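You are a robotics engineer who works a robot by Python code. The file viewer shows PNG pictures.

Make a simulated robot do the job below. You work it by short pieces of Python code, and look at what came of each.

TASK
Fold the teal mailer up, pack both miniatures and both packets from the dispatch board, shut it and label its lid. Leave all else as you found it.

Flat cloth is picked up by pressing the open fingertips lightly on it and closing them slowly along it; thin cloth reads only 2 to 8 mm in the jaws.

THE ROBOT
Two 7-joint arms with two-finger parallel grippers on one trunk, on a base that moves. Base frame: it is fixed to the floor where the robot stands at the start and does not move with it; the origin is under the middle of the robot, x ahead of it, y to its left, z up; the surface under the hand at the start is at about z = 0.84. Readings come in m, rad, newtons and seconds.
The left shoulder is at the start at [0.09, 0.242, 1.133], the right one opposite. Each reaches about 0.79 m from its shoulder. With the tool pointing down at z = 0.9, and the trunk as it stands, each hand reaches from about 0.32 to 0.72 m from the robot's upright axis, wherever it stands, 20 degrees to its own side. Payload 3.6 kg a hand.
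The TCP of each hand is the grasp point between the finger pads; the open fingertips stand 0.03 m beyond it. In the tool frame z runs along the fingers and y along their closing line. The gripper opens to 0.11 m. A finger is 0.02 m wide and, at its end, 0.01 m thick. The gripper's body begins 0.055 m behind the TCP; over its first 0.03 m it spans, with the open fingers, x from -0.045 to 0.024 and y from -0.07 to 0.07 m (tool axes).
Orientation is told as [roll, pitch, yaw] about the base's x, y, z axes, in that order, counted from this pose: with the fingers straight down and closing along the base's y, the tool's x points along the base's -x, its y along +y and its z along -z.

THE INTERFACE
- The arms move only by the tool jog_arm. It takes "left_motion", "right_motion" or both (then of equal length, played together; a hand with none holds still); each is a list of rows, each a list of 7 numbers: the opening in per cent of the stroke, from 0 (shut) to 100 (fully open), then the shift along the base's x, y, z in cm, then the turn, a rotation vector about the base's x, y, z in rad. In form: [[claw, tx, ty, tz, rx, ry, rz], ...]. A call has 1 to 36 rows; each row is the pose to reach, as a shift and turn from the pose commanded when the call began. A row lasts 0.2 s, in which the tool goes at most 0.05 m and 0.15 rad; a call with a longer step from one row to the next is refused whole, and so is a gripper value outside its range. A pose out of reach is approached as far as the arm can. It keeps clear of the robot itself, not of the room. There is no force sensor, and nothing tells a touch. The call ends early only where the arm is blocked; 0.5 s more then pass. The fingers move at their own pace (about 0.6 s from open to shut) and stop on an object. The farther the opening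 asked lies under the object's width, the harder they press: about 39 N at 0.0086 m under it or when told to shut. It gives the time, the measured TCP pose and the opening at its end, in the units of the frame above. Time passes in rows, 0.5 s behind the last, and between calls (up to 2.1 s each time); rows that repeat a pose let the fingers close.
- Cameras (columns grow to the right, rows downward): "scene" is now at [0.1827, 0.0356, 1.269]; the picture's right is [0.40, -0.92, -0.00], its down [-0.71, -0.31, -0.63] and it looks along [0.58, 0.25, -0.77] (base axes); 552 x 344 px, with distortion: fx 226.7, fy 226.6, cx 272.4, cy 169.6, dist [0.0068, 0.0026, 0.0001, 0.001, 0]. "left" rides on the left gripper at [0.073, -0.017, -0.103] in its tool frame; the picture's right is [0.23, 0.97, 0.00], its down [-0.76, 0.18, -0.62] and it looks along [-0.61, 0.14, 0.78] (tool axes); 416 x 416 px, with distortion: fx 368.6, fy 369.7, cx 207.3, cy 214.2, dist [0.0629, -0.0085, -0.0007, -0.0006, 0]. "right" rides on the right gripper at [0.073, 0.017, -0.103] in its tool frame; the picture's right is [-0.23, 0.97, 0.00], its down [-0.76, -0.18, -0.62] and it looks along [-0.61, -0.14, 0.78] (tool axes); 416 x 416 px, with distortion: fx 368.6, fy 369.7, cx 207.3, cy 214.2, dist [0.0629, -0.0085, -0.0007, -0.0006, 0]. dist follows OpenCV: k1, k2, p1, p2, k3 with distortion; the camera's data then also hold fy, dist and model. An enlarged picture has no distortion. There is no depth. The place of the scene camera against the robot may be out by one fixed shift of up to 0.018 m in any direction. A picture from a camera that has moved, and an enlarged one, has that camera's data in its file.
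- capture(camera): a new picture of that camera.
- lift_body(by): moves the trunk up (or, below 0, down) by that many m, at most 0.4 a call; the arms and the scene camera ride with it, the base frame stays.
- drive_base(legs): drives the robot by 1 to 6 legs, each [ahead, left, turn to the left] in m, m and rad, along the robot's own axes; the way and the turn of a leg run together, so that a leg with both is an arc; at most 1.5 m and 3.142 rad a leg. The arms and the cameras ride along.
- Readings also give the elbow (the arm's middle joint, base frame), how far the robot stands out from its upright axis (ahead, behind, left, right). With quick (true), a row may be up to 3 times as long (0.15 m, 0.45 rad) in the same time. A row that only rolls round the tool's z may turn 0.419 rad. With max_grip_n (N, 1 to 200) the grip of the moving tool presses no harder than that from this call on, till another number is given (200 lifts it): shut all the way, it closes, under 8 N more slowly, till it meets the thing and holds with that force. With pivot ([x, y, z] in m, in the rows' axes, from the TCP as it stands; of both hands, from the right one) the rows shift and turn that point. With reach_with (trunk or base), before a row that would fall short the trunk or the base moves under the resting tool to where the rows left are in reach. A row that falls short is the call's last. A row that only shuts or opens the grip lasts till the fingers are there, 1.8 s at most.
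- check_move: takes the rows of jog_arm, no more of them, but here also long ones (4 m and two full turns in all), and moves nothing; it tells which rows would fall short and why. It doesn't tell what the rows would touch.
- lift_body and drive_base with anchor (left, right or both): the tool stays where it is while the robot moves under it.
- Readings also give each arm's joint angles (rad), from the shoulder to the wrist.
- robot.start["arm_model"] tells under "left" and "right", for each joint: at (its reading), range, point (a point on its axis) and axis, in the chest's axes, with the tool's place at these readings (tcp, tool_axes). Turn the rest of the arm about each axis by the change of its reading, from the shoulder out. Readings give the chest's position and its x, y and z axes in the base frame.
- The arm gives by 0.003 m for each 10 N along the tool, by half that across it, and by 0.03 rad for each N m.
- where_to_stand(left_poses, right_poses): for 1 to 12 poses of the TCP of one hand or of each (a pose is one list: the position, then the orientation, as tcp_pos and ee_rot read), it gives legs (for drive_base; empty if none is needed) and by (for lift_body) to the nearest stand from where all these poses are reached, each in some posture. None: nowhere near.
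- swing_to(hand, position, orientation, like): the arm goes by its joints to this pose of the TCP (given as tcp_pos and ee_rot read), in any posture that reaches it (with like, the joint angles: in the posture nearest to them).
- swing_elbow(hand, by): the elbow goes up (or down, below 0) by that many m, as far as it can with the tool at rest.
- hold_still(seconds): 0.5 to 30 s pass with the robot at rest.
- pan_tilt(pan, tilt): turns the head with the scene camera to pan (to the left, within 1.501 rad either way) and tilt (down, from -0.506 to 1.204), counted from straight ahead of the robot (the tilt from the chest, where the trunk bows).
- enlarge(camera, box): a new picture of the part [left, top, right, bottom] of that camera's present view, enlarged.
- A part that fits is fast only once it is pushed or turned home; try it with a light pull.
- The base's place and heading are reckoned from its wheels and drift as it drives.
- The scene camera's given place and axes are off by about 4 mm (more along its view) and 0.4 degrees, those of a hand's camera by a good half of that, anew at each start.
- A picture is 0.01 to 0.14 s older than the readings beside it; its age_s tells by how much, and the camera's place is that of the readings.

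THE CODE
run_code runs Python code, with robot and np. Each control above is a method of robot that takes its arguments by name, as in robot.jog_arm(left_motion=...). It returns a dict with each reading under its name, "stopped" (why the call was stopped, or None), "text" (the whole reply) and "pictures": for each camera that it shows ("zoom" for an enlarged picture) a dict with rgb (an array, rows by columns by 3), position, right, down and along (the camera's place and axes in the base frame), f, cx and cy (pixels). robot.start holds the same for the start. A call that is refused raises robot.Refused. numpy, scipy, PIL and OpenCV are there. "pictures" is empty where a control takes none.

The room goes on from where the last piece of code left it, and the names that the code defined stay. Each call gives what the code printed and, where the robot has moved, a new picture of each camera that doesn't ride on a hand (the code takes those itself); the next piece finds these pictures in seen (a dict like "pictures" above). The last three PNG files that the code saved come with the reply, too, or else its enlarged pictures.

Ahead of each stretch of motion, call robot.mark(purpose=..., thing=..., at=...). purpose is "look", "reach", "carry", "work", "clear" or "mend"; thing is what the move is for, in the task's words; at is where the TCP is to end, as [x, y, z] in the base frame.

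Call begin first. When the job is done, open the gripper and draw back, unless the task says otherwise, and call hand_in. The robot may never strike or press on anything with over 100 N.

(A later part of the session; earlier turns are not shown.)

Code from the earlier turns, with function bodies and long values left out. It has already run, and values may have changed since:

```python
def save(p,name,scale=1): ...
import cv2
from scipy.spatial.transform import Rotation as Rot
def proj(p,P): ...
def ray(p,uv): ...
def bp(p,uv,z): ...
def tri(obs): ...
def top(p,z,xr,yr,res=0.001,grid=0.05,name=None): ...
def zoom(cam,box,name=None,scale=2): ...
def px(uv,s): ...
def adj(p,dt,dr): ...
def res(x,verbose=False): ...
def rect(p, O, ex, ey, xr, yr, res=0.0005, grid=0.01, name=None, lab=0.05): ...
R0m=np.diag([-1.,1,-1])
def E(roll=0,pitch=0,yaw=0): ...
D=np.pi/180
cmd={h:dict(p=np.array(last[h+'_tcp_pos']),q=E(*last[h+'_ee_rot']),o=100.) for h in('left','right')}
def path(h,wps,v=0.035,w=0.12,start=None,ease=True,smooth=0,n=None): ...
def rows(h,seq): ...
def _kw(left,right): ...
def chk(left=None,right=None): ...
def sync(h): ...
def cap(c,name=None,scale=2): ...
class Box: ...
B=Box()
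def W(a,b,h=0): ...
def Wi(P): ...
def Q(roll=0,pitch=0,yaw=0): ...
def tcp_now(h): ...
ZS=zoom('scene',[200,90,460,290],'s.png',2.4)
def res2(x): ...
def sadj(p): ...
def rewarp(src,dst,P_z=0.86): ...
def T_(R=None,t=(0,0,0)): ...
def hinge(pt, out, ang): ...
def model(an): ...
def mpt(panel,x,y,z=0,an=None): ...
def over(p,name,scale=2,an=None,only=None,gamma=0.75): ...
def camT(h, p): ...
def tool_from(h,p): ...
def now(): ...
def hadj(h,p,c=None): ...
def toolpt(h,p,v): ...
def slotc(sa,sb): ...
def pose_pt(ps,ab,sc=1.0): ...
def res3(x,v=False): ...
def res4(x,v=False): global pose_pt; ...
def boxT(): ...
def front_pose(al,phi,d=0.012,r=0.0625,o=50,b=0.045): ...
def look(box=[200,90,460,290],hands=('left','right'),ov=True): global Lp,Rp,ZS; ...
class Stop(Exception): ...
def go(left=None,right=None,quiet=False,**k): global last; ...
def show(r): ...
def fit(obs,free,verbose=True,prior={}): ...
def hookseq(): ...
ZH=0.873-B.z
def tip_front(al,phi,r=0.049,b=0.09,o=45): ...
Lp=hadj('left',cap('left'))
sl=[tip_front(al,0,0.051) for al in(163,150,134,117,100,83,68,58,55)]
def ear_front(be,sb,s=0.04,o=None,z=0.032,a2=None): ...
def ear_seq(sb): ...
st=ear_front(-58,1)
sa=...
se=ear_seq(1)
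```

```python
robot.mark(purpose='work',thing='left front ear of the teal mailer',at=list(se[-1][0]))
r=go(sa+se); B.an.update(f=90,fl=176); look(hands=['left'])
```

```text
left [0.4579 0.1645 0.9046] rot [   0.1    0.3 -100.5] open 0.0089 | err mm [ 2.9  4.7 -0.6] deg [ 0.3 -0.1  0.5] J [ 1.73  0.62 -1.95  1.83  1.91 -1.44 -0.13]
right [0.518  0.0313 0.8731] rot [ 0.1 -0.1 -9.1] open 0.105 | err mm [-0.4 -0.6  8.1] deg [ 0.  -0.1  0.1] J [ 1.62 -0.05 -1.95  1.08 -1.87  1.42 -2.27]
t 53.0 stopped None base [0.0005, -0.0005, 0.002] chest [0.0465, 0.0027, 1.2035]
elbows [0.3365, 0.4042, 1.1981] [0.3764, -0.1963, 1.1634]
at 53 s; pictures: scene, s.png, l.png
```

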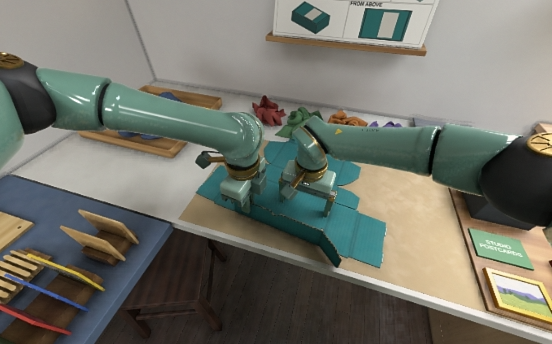

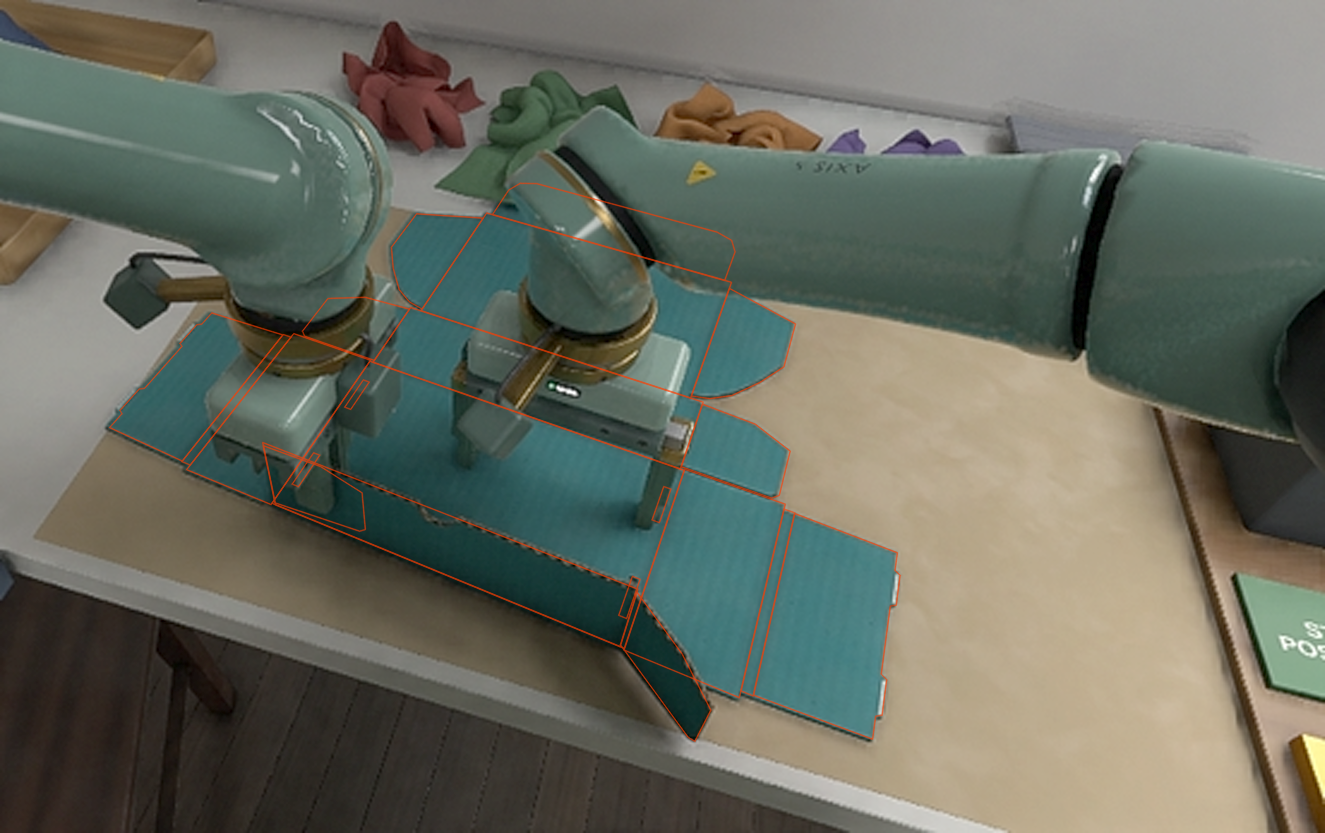

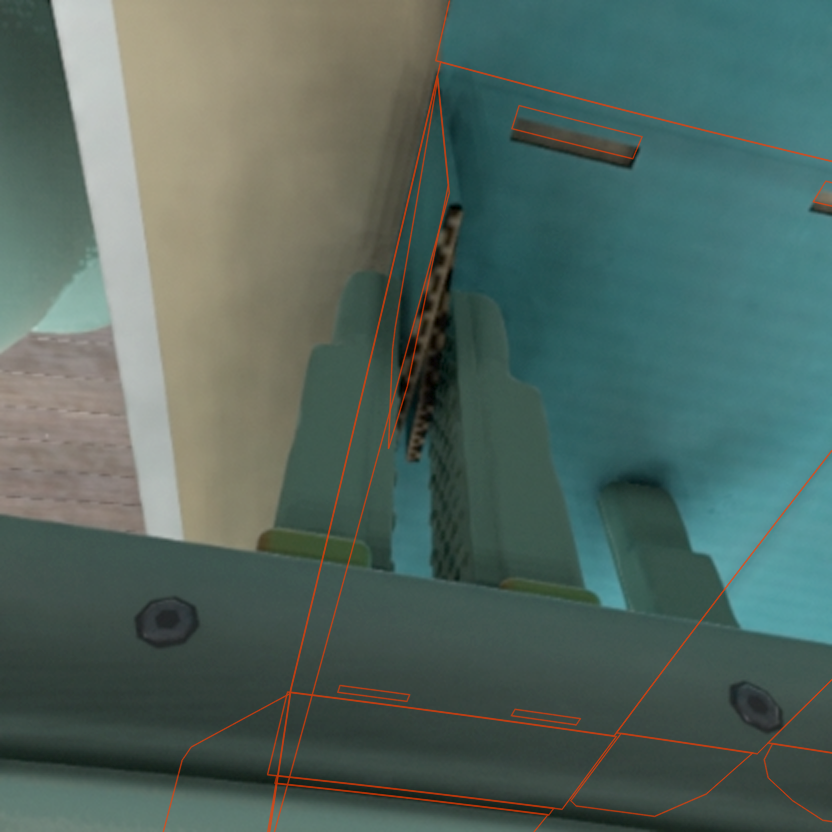

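```python
sl=[(W(-0.061,0.077,0.062),Q(yaw=-90),26),ear_front(138,1,a2=-0.082),ear_front(116,1,a2=-0.09),ear_front(94,1),ear_front(72,1),ear_front(52,1),ear_front(46,1)]
r=go(sl); B.an.update(f=84,fl=88); look(hands=['left'])
```

```text
left [0.4512 0.2397 0.9062] rot [   0.3    0.  -100.8] open 0.0664 | err mm [1.9 0.8 1. ] deg [-0.1 -0.3  0.2] J [ 1.73  0.86 -1.95  1.9   1.88 -1.45 -0.29]
right [0.518  0.0313 0.8731] rot [ 0.1 -0.1 -9.1] open 0.105 | err mm [-0.4 -0.6  8.1] deg [ 0.  -0.1  0.1] J [ 1.62 -0.05 -1.95  1.07 -1.87  1.42 -2.27]
t 54.9 stopped None base [0.0005, -0.0006, 0.002] chest [0.047, 0.0003, 1.2038]
elbows [0.2912, 0.4595, 1.198] [0.3777, -0.1976, 1.1617]
at 55 s; pictures: scene, s.png, l.png
```

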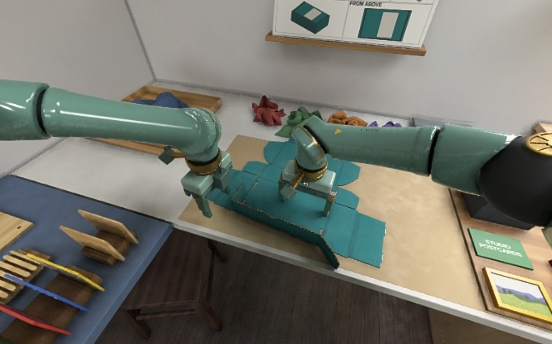

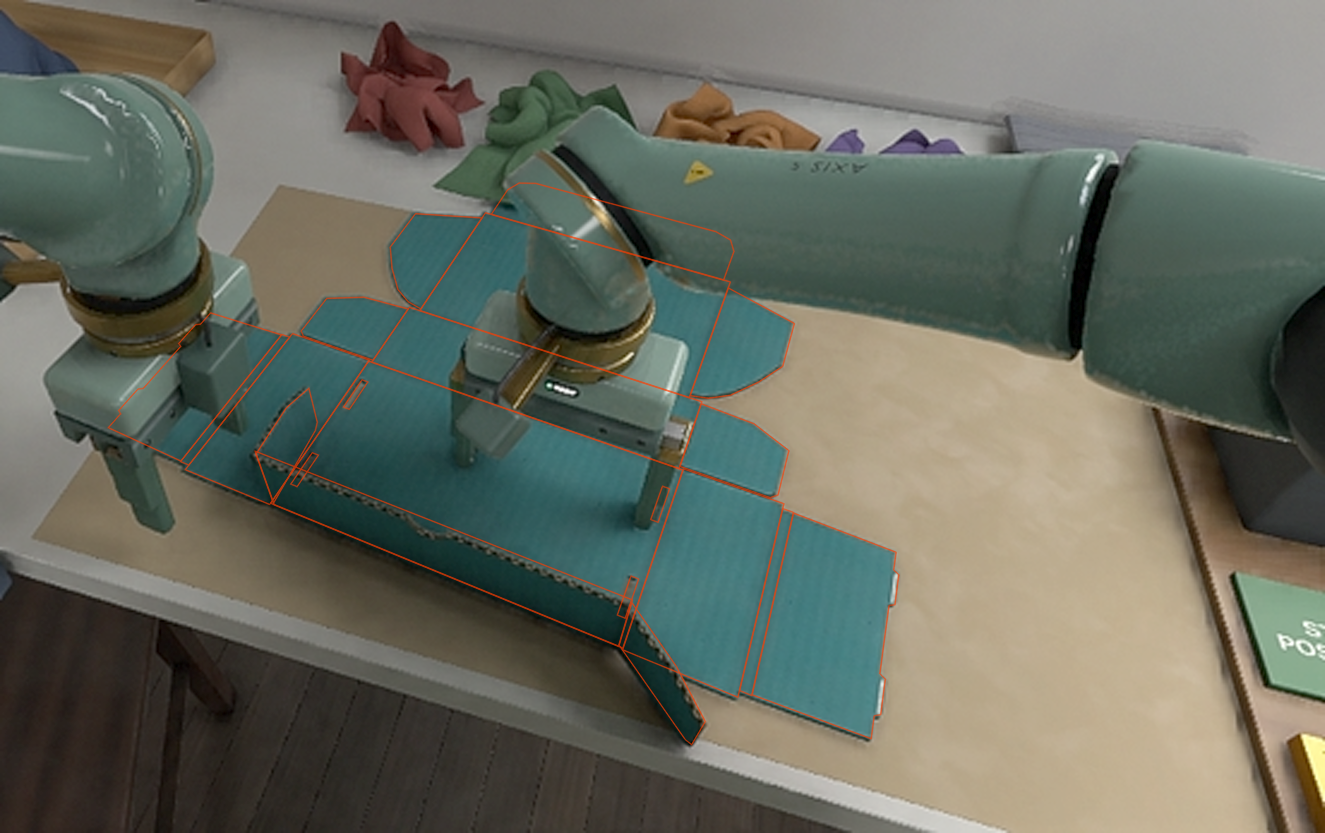

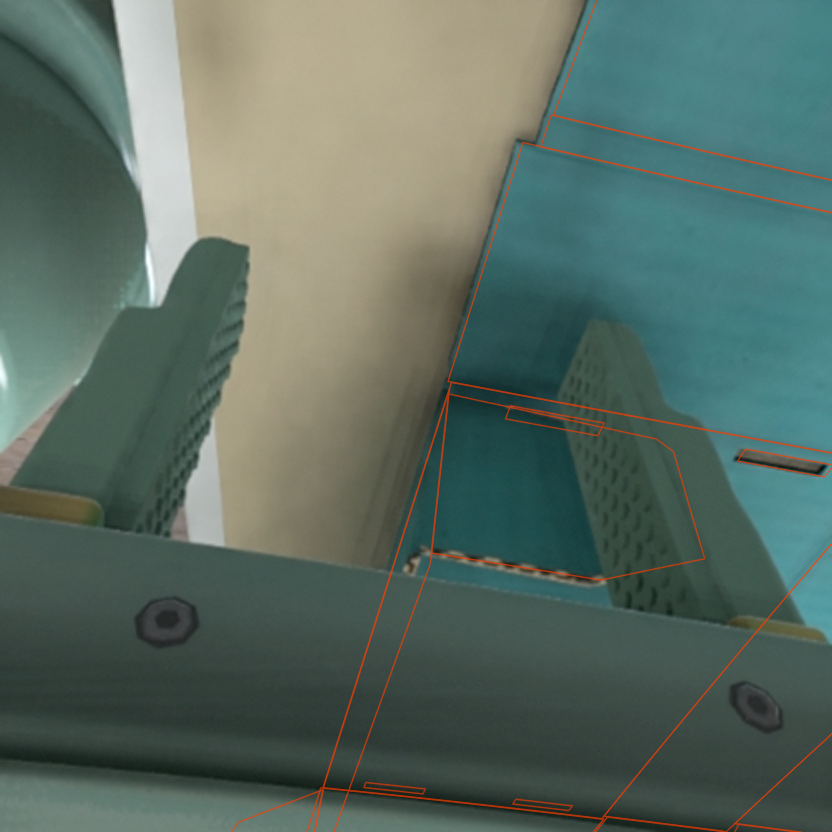

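```python
def ear_seq(sb):
    s=[ear_front(be,sb) for be in(-42,-22,0,22,44,66,88,108)]
    s+=[ear_front(be,sb,a2=a2) for be,a2 in((126,-0.086),(142,-0.080),(154,-0.077))]
    s+=[(W(-0.064,sb*0.075,0.062),Q(yaw=-90),16),(W(-0.0665,sb*0.075,0.062),Q(yaw=-90),9),(W(-0.0665,sb*0.075,0.062),Q(yaw=-90),4),(W(-0.0665,sb*0.075,0.062),Q(yaw=-90),4)]
    return s
def ear_back_off(sb):
    return [(W(-0.061,sb*0.078,0.062),Q(yaw=-90),26),ear_front(138,sb,a2=-0.082),ear_front(116,sb,a2=-0.09),ear_front(94,sb),ear_front(76,sb)]
B.an.update(f=83)
hl=W(0.008,0.084,ZH-0.008)
sl=path('left',[(W(-0.075,0.146,0.102),None,None),(W(0.004,0.088,0.104),Q(yaw=-90),76),(hl+[0,0,0.02],None,None),(hl,None,None)],v=0.03,smooth=0.3)
st=ear_front(-58,-1)
sr=path('right',[(W(0.024,-0.05,0.085),None,90),(W(-0.02,-0.10,0.106),Q(yaw=-35),70),(st[0]+[0.005,0,0.042],Q(yaw=-88),60),(st[0]+[0,0,0.02],st[1],60),st],v=0.035,w=0.135,smooth=0.3)
c=cmd['right']; srr=[(c['p'],c['q'],c['o'])]*(len(sl)-1)+sr
se=ear_seq(-1)
print(len(sl),len(sr)); chk(sl,srr+se)
```

```text
9 16
every row is in reach
at 55 s; pictures: scene
```

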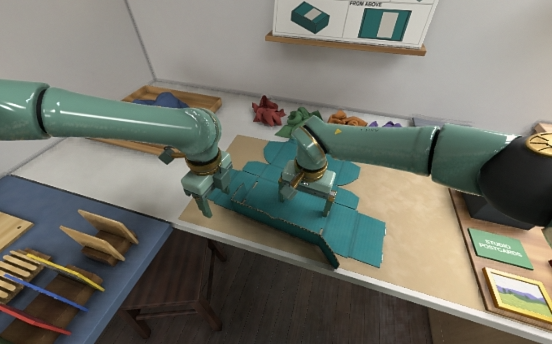

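```python
robot.mark(purpose='reach',thing='right front ear of the teal mailer',at=list(st[0]))
c=cmd['left']
sl=path('left',[(W(-0.075,0.146,0.102),None,None),(W(0.004,0.088,0.104),Q(yaw=-90),76),(hl+[0,0,0.02],None,None),(hl,None,None)],v=0.02,smooth=0.3)
r=go(sl,sr); look()
```

```text
left [0.5346 0.1558 0.8735] rot [   0.     0.1 -100.7] open 0.0833 | err mm [ 4.  -2.6  8.5] deg [ 0.1 -0.   0.3] J [ 1.61  0.47 -1.89  1.4   1.95 -1.42 -0.4 ]
right [ 0.3389 -0.0146  0.9024] rot [   0.3    0.  -100.8] open 0.066 | err mm [ 0.7 -1.  -2.8] deg [-0.1 -0.3  0.2] J [ 1.58  0.26 -1.83  2.01 -2.29  1.63 -0.07]
t 59.3 stopped None base [0.0005, -0.0006, 0.002] chest [0.0458, -0.0001, 1.2064]
elbows [0.3566, 0.3607, 1.1664] [0.3739, -0.2919, 1.16]
at 59 s; pictures: scene, s.png, l.png, r.png
```

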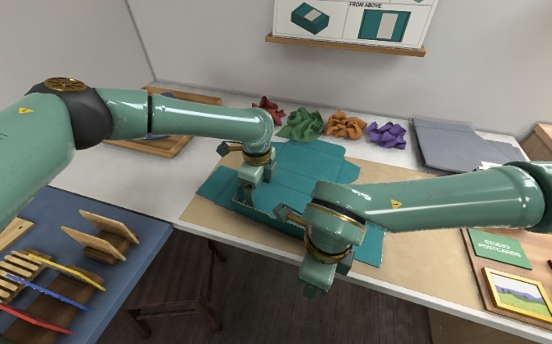

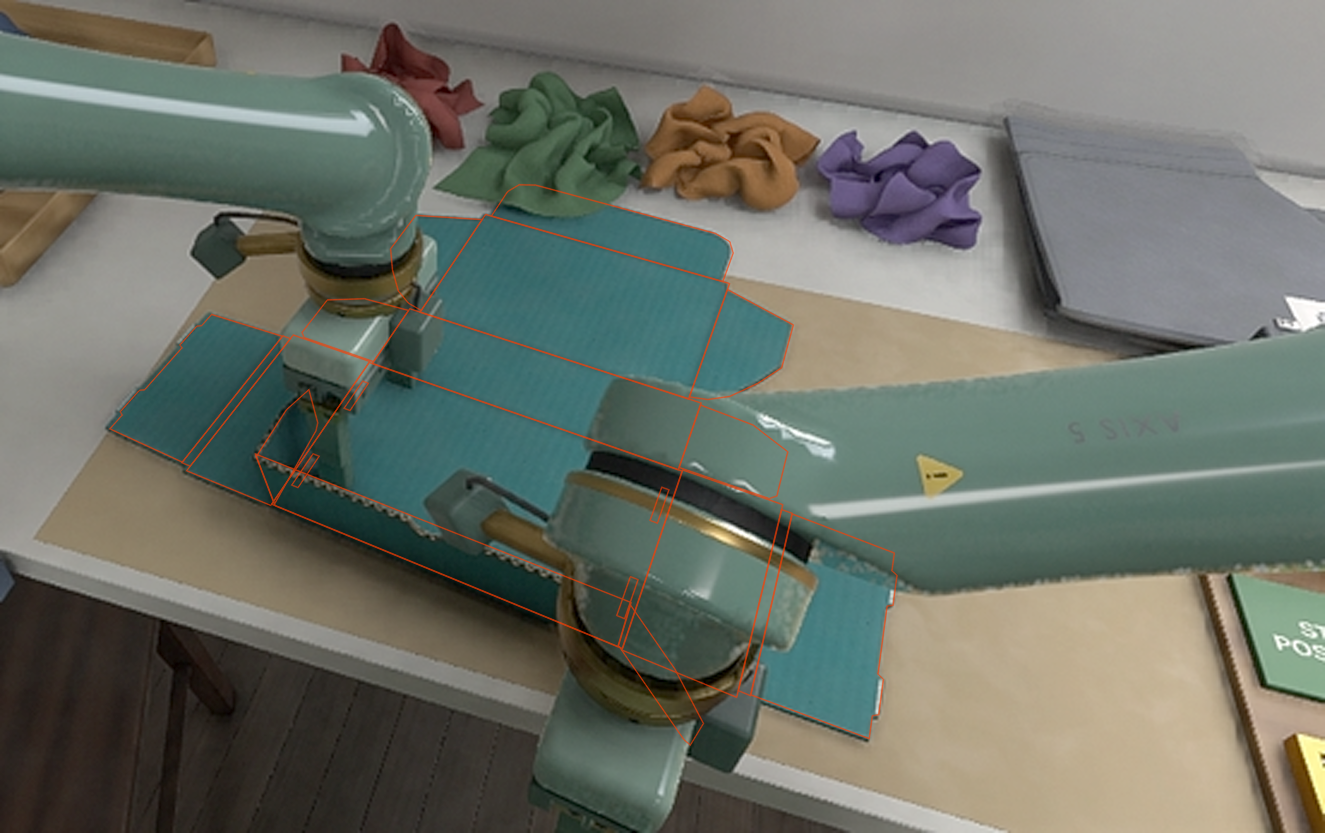

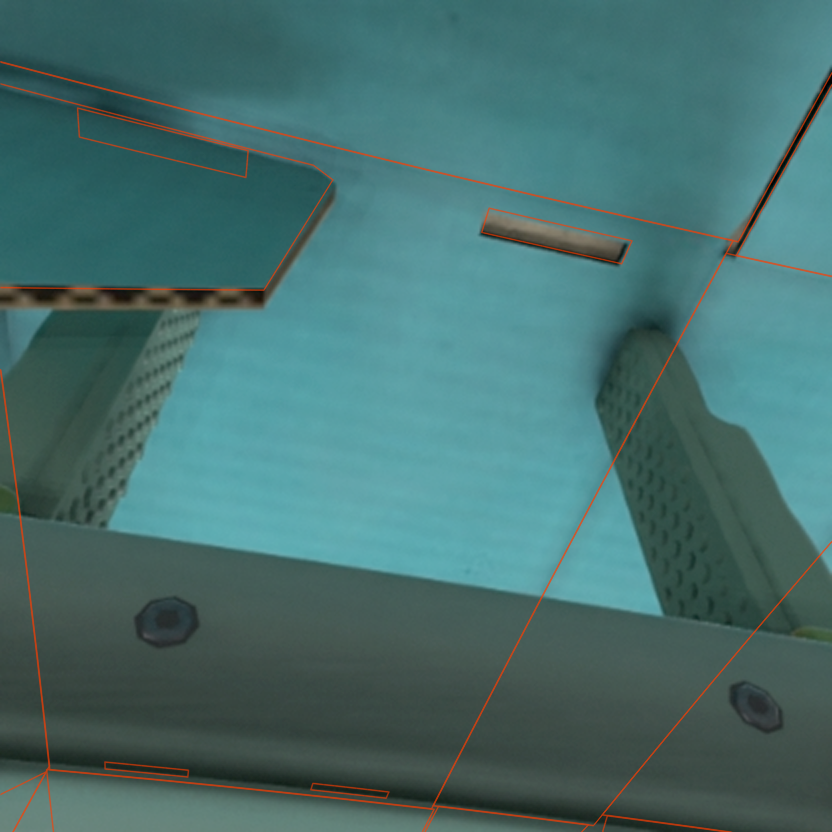

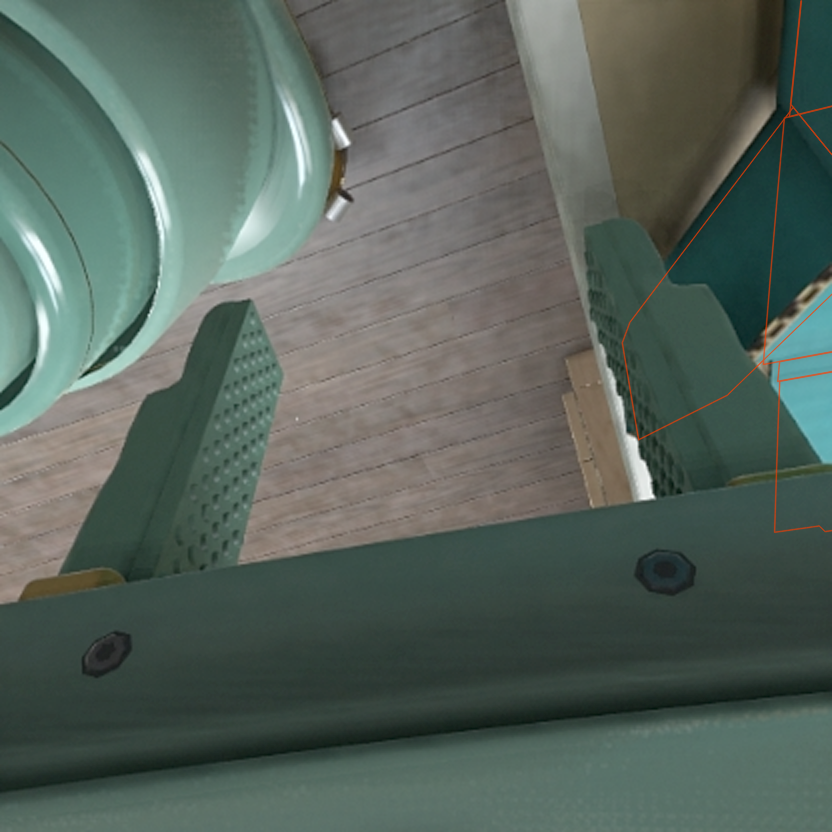

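```python
Zc3=sadj(zoom('scene',[265,95,365,157],'a.png',2.2))
robot.mark(purpose='work',thing='right front ear of the teal mailer',at=list(se[-1][0]))
r=go(right=se)
r=go(right=ear_back_off(-1)); B.an.update(fr=88); look(hands=['right'])
```

```text
left [0.5346 0.1558 0.8735] rot [   0.     0.2 -100.8] open 0.0833 | err mm [ 4.  -2.6  8.5] deg [ 0.2 -0.   0.2] J [ 1.61  0.47 -1.89  1.4   1.95 -1.43 -0.4 ]
right [0.4288 0.0162 0.9053] rot [   0.7   -0.1 -101.1] open 0.0085 | err mm [ 1.7 -0.3  0.1] deg [-0.2 -0.7 -0.1] J [ 1.61  0.14 -1.81  1.62 -2.16  1.58 -0.35]
t 62.8 stopped None base [0.0005, -0.0006, 0.002] chest [0.0461, 0.0001, 1.2064]
elbows [0.3566, 0.3607, 1.1664] [0.3802, -0.2576, 1.1662]
left [0.5346 0.1557 0.8735] rot [   0.     0.2 -100.8] open 0.0833 | err mm [ 4.  -2.7  8.5] deg [ 0.2 -0.   0.2] J [ 1.61  0.47 -1.89  1.4   1.95 -1.43 -0.4 ]
right [ 0.4119 -0.0388  0.9041] rot [   0.3    0.1 -100.8] open 0.0654 | err mm [ 0.9  0.4 -1.1] deg [ 0.  -0.4  0.2] J [ 1.62  0.32 -1.83  1.82 -2.18  1.56 -0.32]
t 64.2 stopped None base [0.0005, -0.0006, 0.002] chest [0.0458, -0.0002, 1.2064]
elbows [0.3566, 0.3607, 1.1664] [0.3674, -0.3138, 1.173]
at 64 s; pictures: scene, a.png, s.png, r.png
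```

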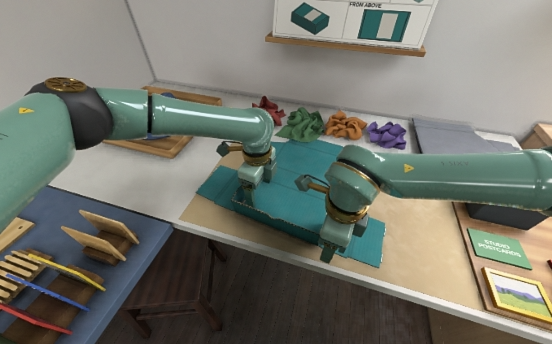

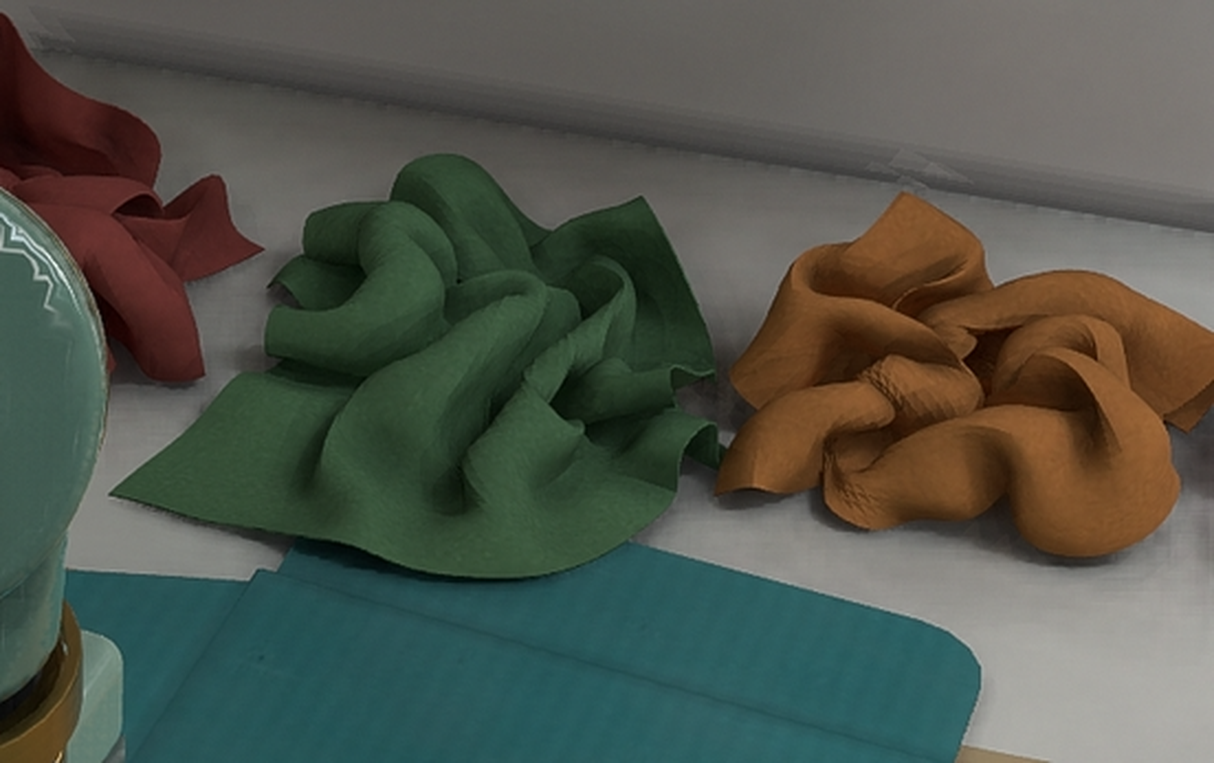

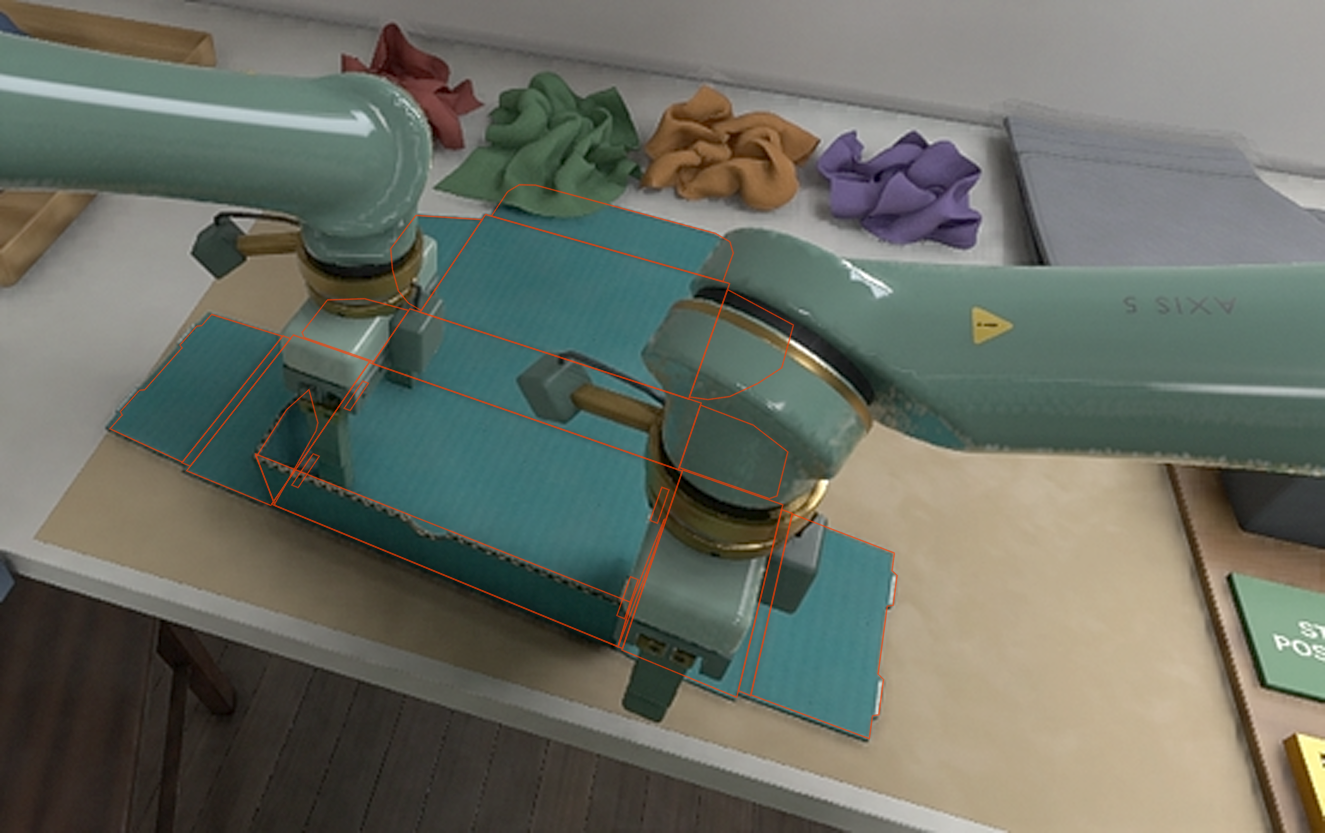

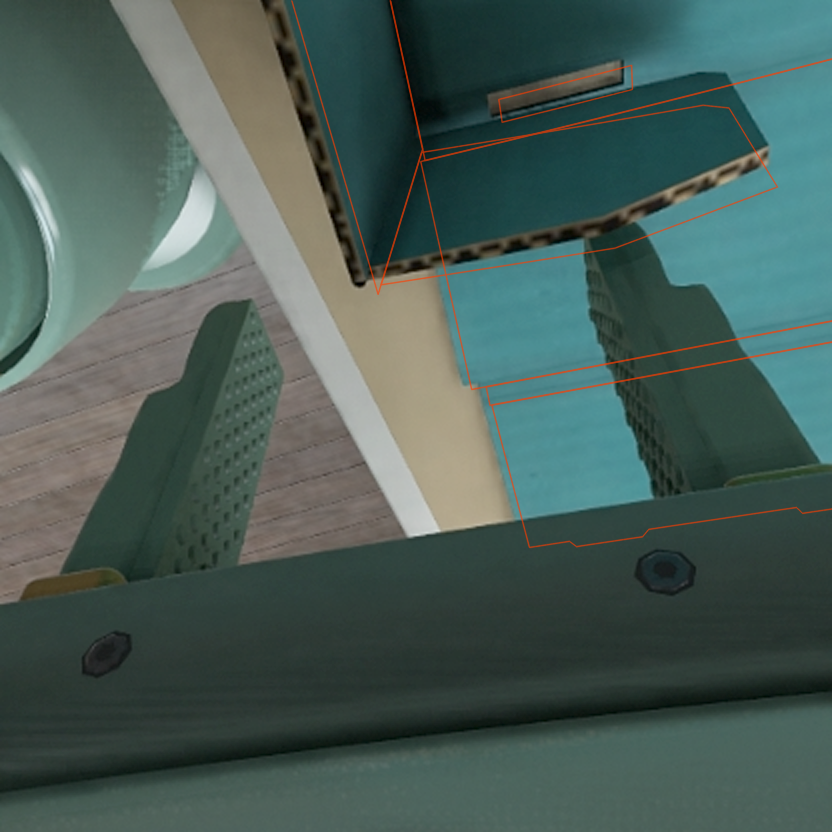

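```python
from matplotlib.path import Path as MPath
```

```text
Traceback (most recent call last):
  File "code55", line 2, in <module>
    from matplotlib.path import Path as MPath
ModuleNotFoundError: No module named 'matplotlib'
at 64 s; pictures: none, as the robot has not moved
```

```python
def panel_pts(an=None,step=0.006):
    out={}
    for k,(M,pts) in model(B.an if an is None else an).items():
        if k.startswith('slot'): continue
        pts=np.array(pts); c=(pts*1e4).astype(np.float32).reshape(-1,1,2)
        ed=np.concatenate([np.linspace(a,b,max(2,int(np.linalg.norm(a-b)/0.003))) for a,b in zip(pts,np.roll(pts,-1,0))])
        g=np.array([(x,y) for x in np.arange(pts[:,0].min(),pts[:,0].max(),step) for y in np.arange(pts[:,1].min(),pts[:,1].max(),step) if cv2.pointPolygonTest(c,(float(x*1e4),float(y*1e4)),False)>0]).reshape(-1,2)
        P=np.concatenate([ed,g]); out[k]=(boxT()@M@np.c_[P,np.full(len(P),-0.0008),np.ones(len(P))].T).T[:,:3]
    return out
def hand_boxes(h,o):
    w=o*0.0011/2; cy=-0.017 if h=='left' else 0.017
    return {'f+':((-0.01,w,0.005),(0.01,w+0.01,0.03)),'f-':((-0.01,-w-0.01,0.005),(0.01,-w,0.03)),
     'F+':((-0.011,w,-0.055),(0.011,w+0.016,0.005)),'F-':((-0.011,-w-0.016,-0.055),(0.011,-w,0.005)),
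     'body':((-0.024,-0.07,-0.11),(0.024,0.07,-0.055)),'side':((-0.046,-0.024,-0.11),(-0.024,0.024,-0.058)),
     'flange':((-0.04,-0.04,-0.16),(0.04,0.04,-0.11)),'wrist':((-0.055,-0.055,-0.245),(0.055,0.055,-0.15)),
     'cam':((0.058,cy-0.022,-0.135),(0.102,cy+0.022,-0.088))}
def clear(h,pose,an=None,lim=0.006,pts=None):
    p,q,o=pose; Rt=q.as_matrix()@R0m; out={}
    pp=pts or panel_pts(an)
    for bn,(lo,hi) in hand_boxes(h,o).items():
        lo=np.array(lo);hi=np.array(hi); c=(lo+hi)/2; hs=(hi-lo)/2
        for k,X in pp.items():
            d=np.abs((X-p)@Rt-c)-hs; sd=np.linalg.norm(np.maximum(d,0),axis=1)+np.minimum(d.max(1),0)
            if sd.min()<lim: out[bn+':'+k]=round(float(sd.min()*1000))
        zmin=(p+Rt@c)[2]-np.abs(Rt[2])@hs-(B.z-0.0017)
        if zmin<lim: out[bn+':table']=round(float(zmin*1000))
    return out
B.an={'f':83,'fl':89,'fr':90}
BOLD=(B.c.copy(),B.yaw)
gb=0.045
g0=(W(-0.069,gb,0.058),Q(yaw=-90),30)
sl=path('left',[(W(0.006,0.082,0.102),None,70),(W(-0.066,gb+0.002,0.104),None,32),g0],v=0.028,smooth=0.3)
sl+=[(W(-0.0675,gb,0.058),Q(yaw=-90),0)]
B.c=np.array([0.455,0.04]); B.yaw=-0.06
g1=(W(-0.0675,gb,0.058),Q(yaw=-90),0)
sl2=path('left',[g1],start=sl[-1],v=0.012)
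def bar(a,b,z,o=0,sb=-1,tau=20):
    q=Q(roll=-sb*(90-tau),yaw=sb*90); t=q.apply([0,0,-1.])
    return (W(a,b,z)-0.03*t,q,o)
sb0=bar(0.160,-0.20,0.024)
def tiltpose(g):
    piv=W(-0.0665,gb,-0.001); Rr=Rot.from_rotvec(E(0,0,B.yaw).apply([0,-g*D,0]))
    return (piv+Rr.apply(g1[0]-piv),Rr*g1[1],0)
sl3=[tiltpose(g) for g in(4,11,18,25,30,32)]
sbin=bar(0.160,-0.094,0.020)
B.c,B.yaw=BOLD[0].copy(),BOLD[1]
sr=path('right',[(W(-0.06,-0.16,0.10),Q(yaw=-90),45),(sb0[0]+[-0.07,-0.01,0.06],Q(roll=45,yaw=-88),0),(sb0[0]+[-0.005,-0.01,0.03],sb0[1],0)],v=0.035,smooth=0.5)
chk(sl+sl2+sl3,sr+[sb0,sbin]); print(len(sl),len(sl2),len(sr),sb0[0])
```

```text
every row is in reach
10 8 13 [ 0.601  -0.1974  0.8775]
at 64 s; pictures: scene
```

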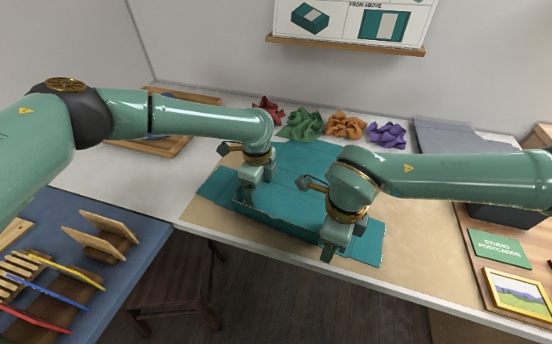

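```python
OBS={'dispenser':((0.578,-0.50,0.84),(0.73,-0.366,0.925)),'stand':((0.26,0.36,0.84),(0.335,0.47,0.955)),'tray':((0.58,0.44,0.84),(1.05,0.85,0.885))}
def oclear(h,seq):
    best={}
    for p,q,o in seq:
        Rt=q.as_matrix()@R0m
        for bn,(lo,hi) in hand_boxes(h,o).items():
            g=np.array(np.meshgrid(*[np.linspace(a,b,4) for a,b in zip(lo,hi)])).reshape(3,-1).T@Rt.T+p
            for k,(l,u) in OBS.items():
                d=np.linalg.norm(np.maximum(np.maximum(np.array(l)-g,g-np.array(u)),0),axis=1).min()
                best[k]=min(best.get(k,9),round(float(d),3))
            best['zmin']=min(best.get('zmin',9),round(float(g[:,2].min()),3))
    return best
BNEW=(np.array([0.457,0.068]),-0.10)
B.c,B.yaw=BNEW[0].copy(),BNEW[1]
g1=(W(-0.0675,gb,0.058),Q(yaw=-90),0)
sl2=path('left',[g1],start=sl[-1],v=0.010)
sb0=bar(0.160,-0.165,0.05,tau=28)
B.c,B.yaw=BOLD[0].copy(),BOLD[1]
sr=path('right',[(W(-0.06,-0.16,0.10),Q(yaw=-90),45),(sb0[0]+[-0.07,0.0,0.045],Q(roll=35,yaw=-88),0),sb0],v=0.035,smooth=0.5)
print(oclear('right',sr),oclear('left',sl+sl2))
for p in sr: print(clear('right',p),end=' ')
chk(sl,sr)
robot.mark(purpose='reach',thing='front wall of the teal mailer',at=list(g0[0]))
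sl_=sl[:-1]+[sl[-2]]*(len(sr)-len(sl))+[sl[-1]]
r=go(sl[:-1],sr)
r=go([sl[-1]]); look()
```

```text
{'dispenser': 0.035, 'stand': 0.324, 'tray': 0.427, 'zmin': 0.884} {'dispenser': 0.462, 'stand': 0.143, 'tray': 0.2, 'zmin': 0.846}
{} {} {} {} {} {} {} {} {} {} {} {} every row is in reach
left [0.4519 0.1357 0.9033] rot [   0.1    0.1 -100.7] open 0.0332 | err mm [4.3 0.9 2.1] deg [ 0.  -0.1  0.3] J [ 1.72  0.56 -1.95  1.83  1.9  -1.44 -0.06]
right [ 0.5974 -0.1418  0.9064] rot [  0.3  62.1 -95.3] open 0.0 | err mm [ 0.3 -3.3 -0.9] deg [ 0.  -0.2  0.1] J [ 1.15  0.56 -1.2   0.98 -1.2   1.24 -1.89]
t 67.8 stopped None base [0.0005, -0.0006, 0.002] chest [0.0485, -0.0004, 1.2045]
elbows [0.3433, 0.3851, 1.1972] [0.3097, -0.3857, 1.0665]
left [0.4529 0.1357 0.9029] rot [   0.     0.1 -100.7] open 0.0024 | err mm [3.9 1.2 1.7] deg [ 0.1 -0.   0.3] J [ 1.72  0.56 -1.95  1.83  1.9  -1.44 -0.07]
right [ 0.5973 -0.1417  0.9064] rot [  0.3  62.1 -95.3] open 0.0 | err mm [ 0.2 -3.2 -0.9] deg [ 0.  -0.2  0.1] J [ 1.15  0.56 -1.2   0.98 -1.2   1.24 -1.89]
t 68.5 stopped None base [0.0005, -0.0006, 0.002] chest [0.0484, -0.0004, 1.2045]
elbows [0.3466, 0.3836, 1.1931] [0.3097, -0.3857, 1.0665]
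at 69 s; pictures: scene, s.png, l.png, r.png
```

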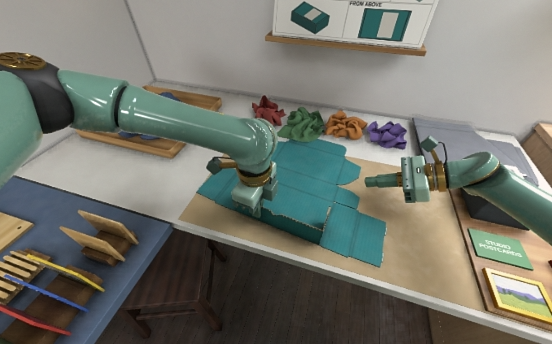

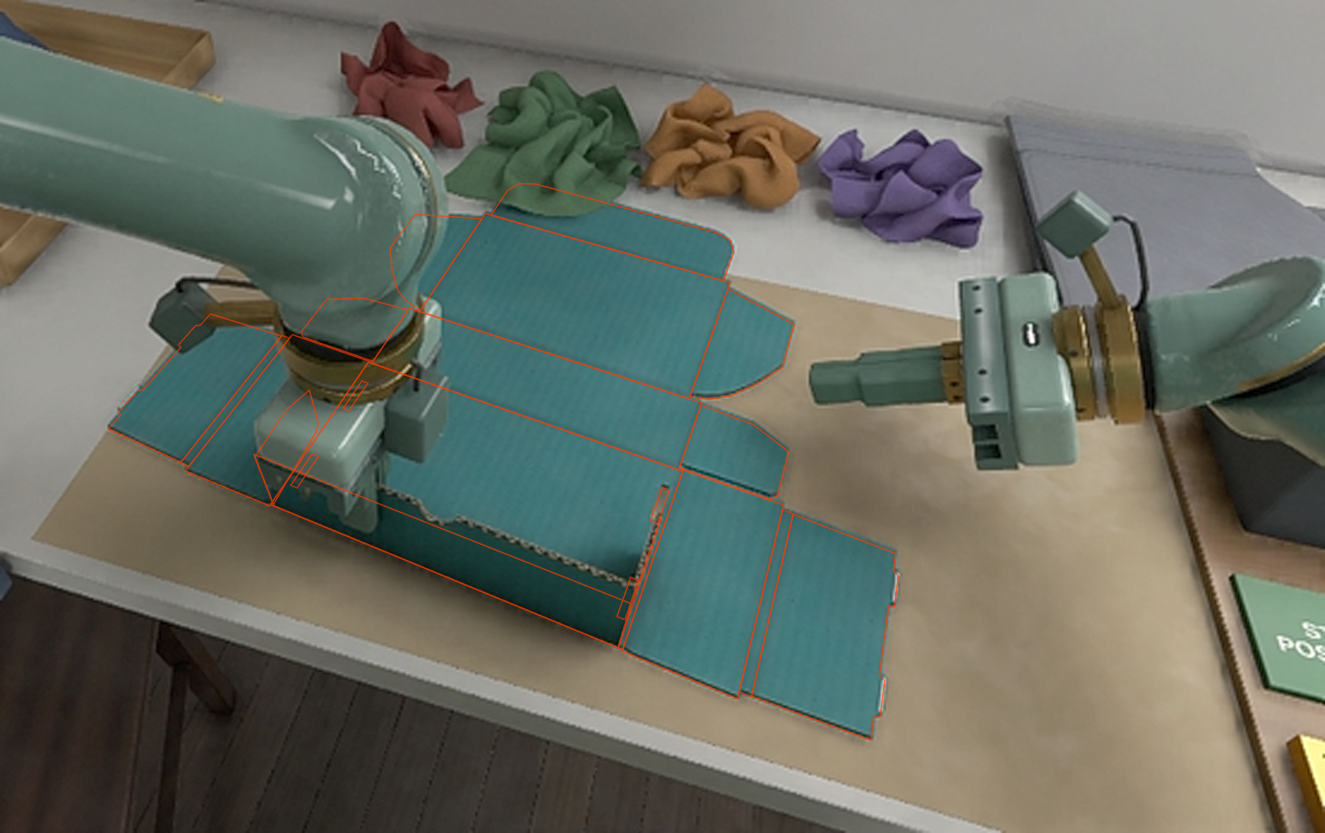

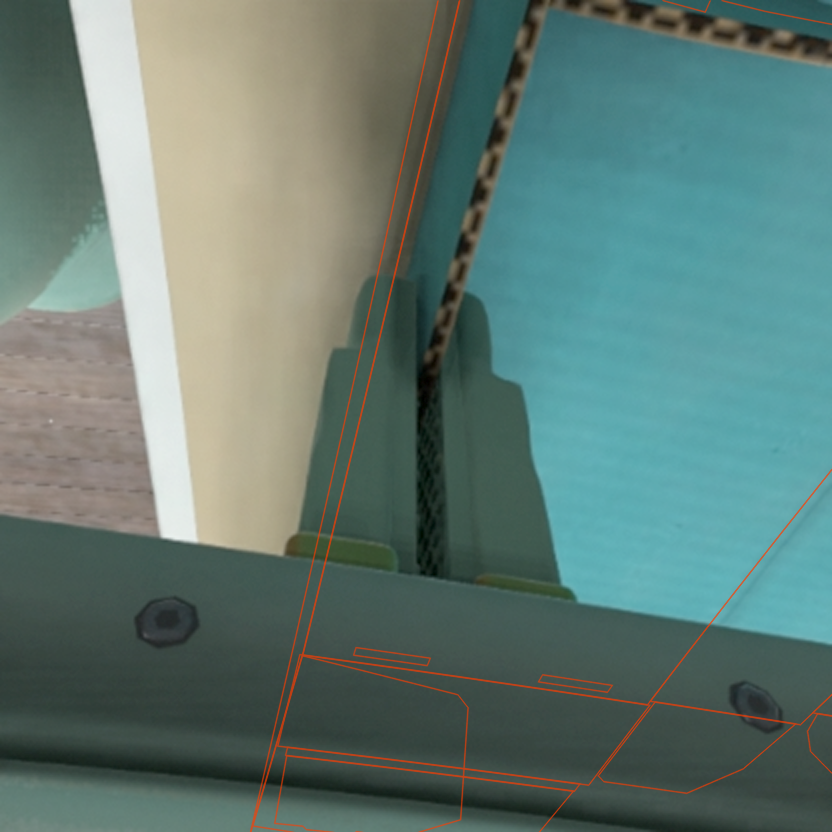

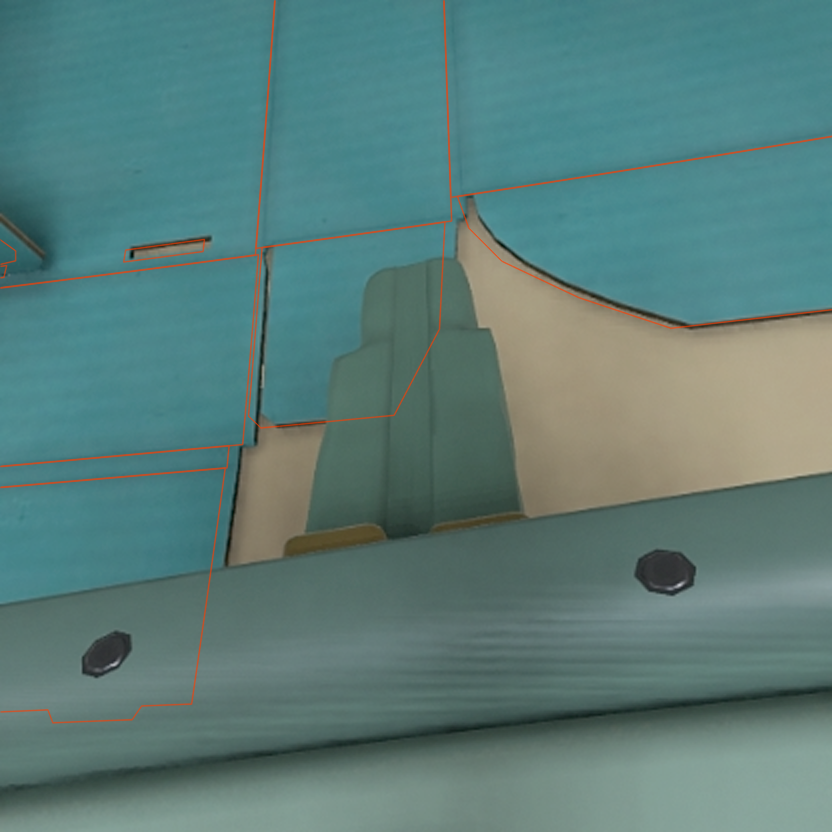

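```python
cmd['left']['p']=cmd['left']['p']+[0.0038,0.001,0.0015]
gl=Wi(cmd['left']['p']); print(gl)
B.c,B.yaw=BNEW[0].copy(),BNEW[1]
g1=(W(*gl),Q(yaw=-90),0)
robot.mark(purpose='carry',thing='teal mailer',at=list(g1[0]))
r=go(path('left',[g1],v=0.012)); B.an['f']=92; look(hands=['right'])
Zc4=sadj(zoom('scene',[265,95,365,157],'a.png',2.2))
```

```text
[-0.064   0.0467  0.0595]
left [0.3977 0.1202 0.9033] rot [  0.1  -0.1 -95.7] open 0.0024 | err mm [-0.3 -0.7  0.6] deg [-0.1 -0.1  0. ] J [ 1.74  0.56 -1.99  2.03  1.82 -1.42  0.23]
right [ 0.5974 -0.1415  0.9064] rot [  0.3  62.1 -95.3] open 0.0 | err mm [ 0.3 -3.  -0.9] deg [ 0.  -0.2  0.1] J [ 1.15  0.56 -1.2   0.98 -1.2   1.24 -1.89]
t 70.3 stopped None base [0.0005, -0.0006, 0.002] chest [0.0485, -0.0003, 1.2045]
elbows [0.3462, 0.384, 1.2004] [0.3097, -0.3857, 1.0665]
at 70 s; pictures: scene, s.png, r.png, a.png
```

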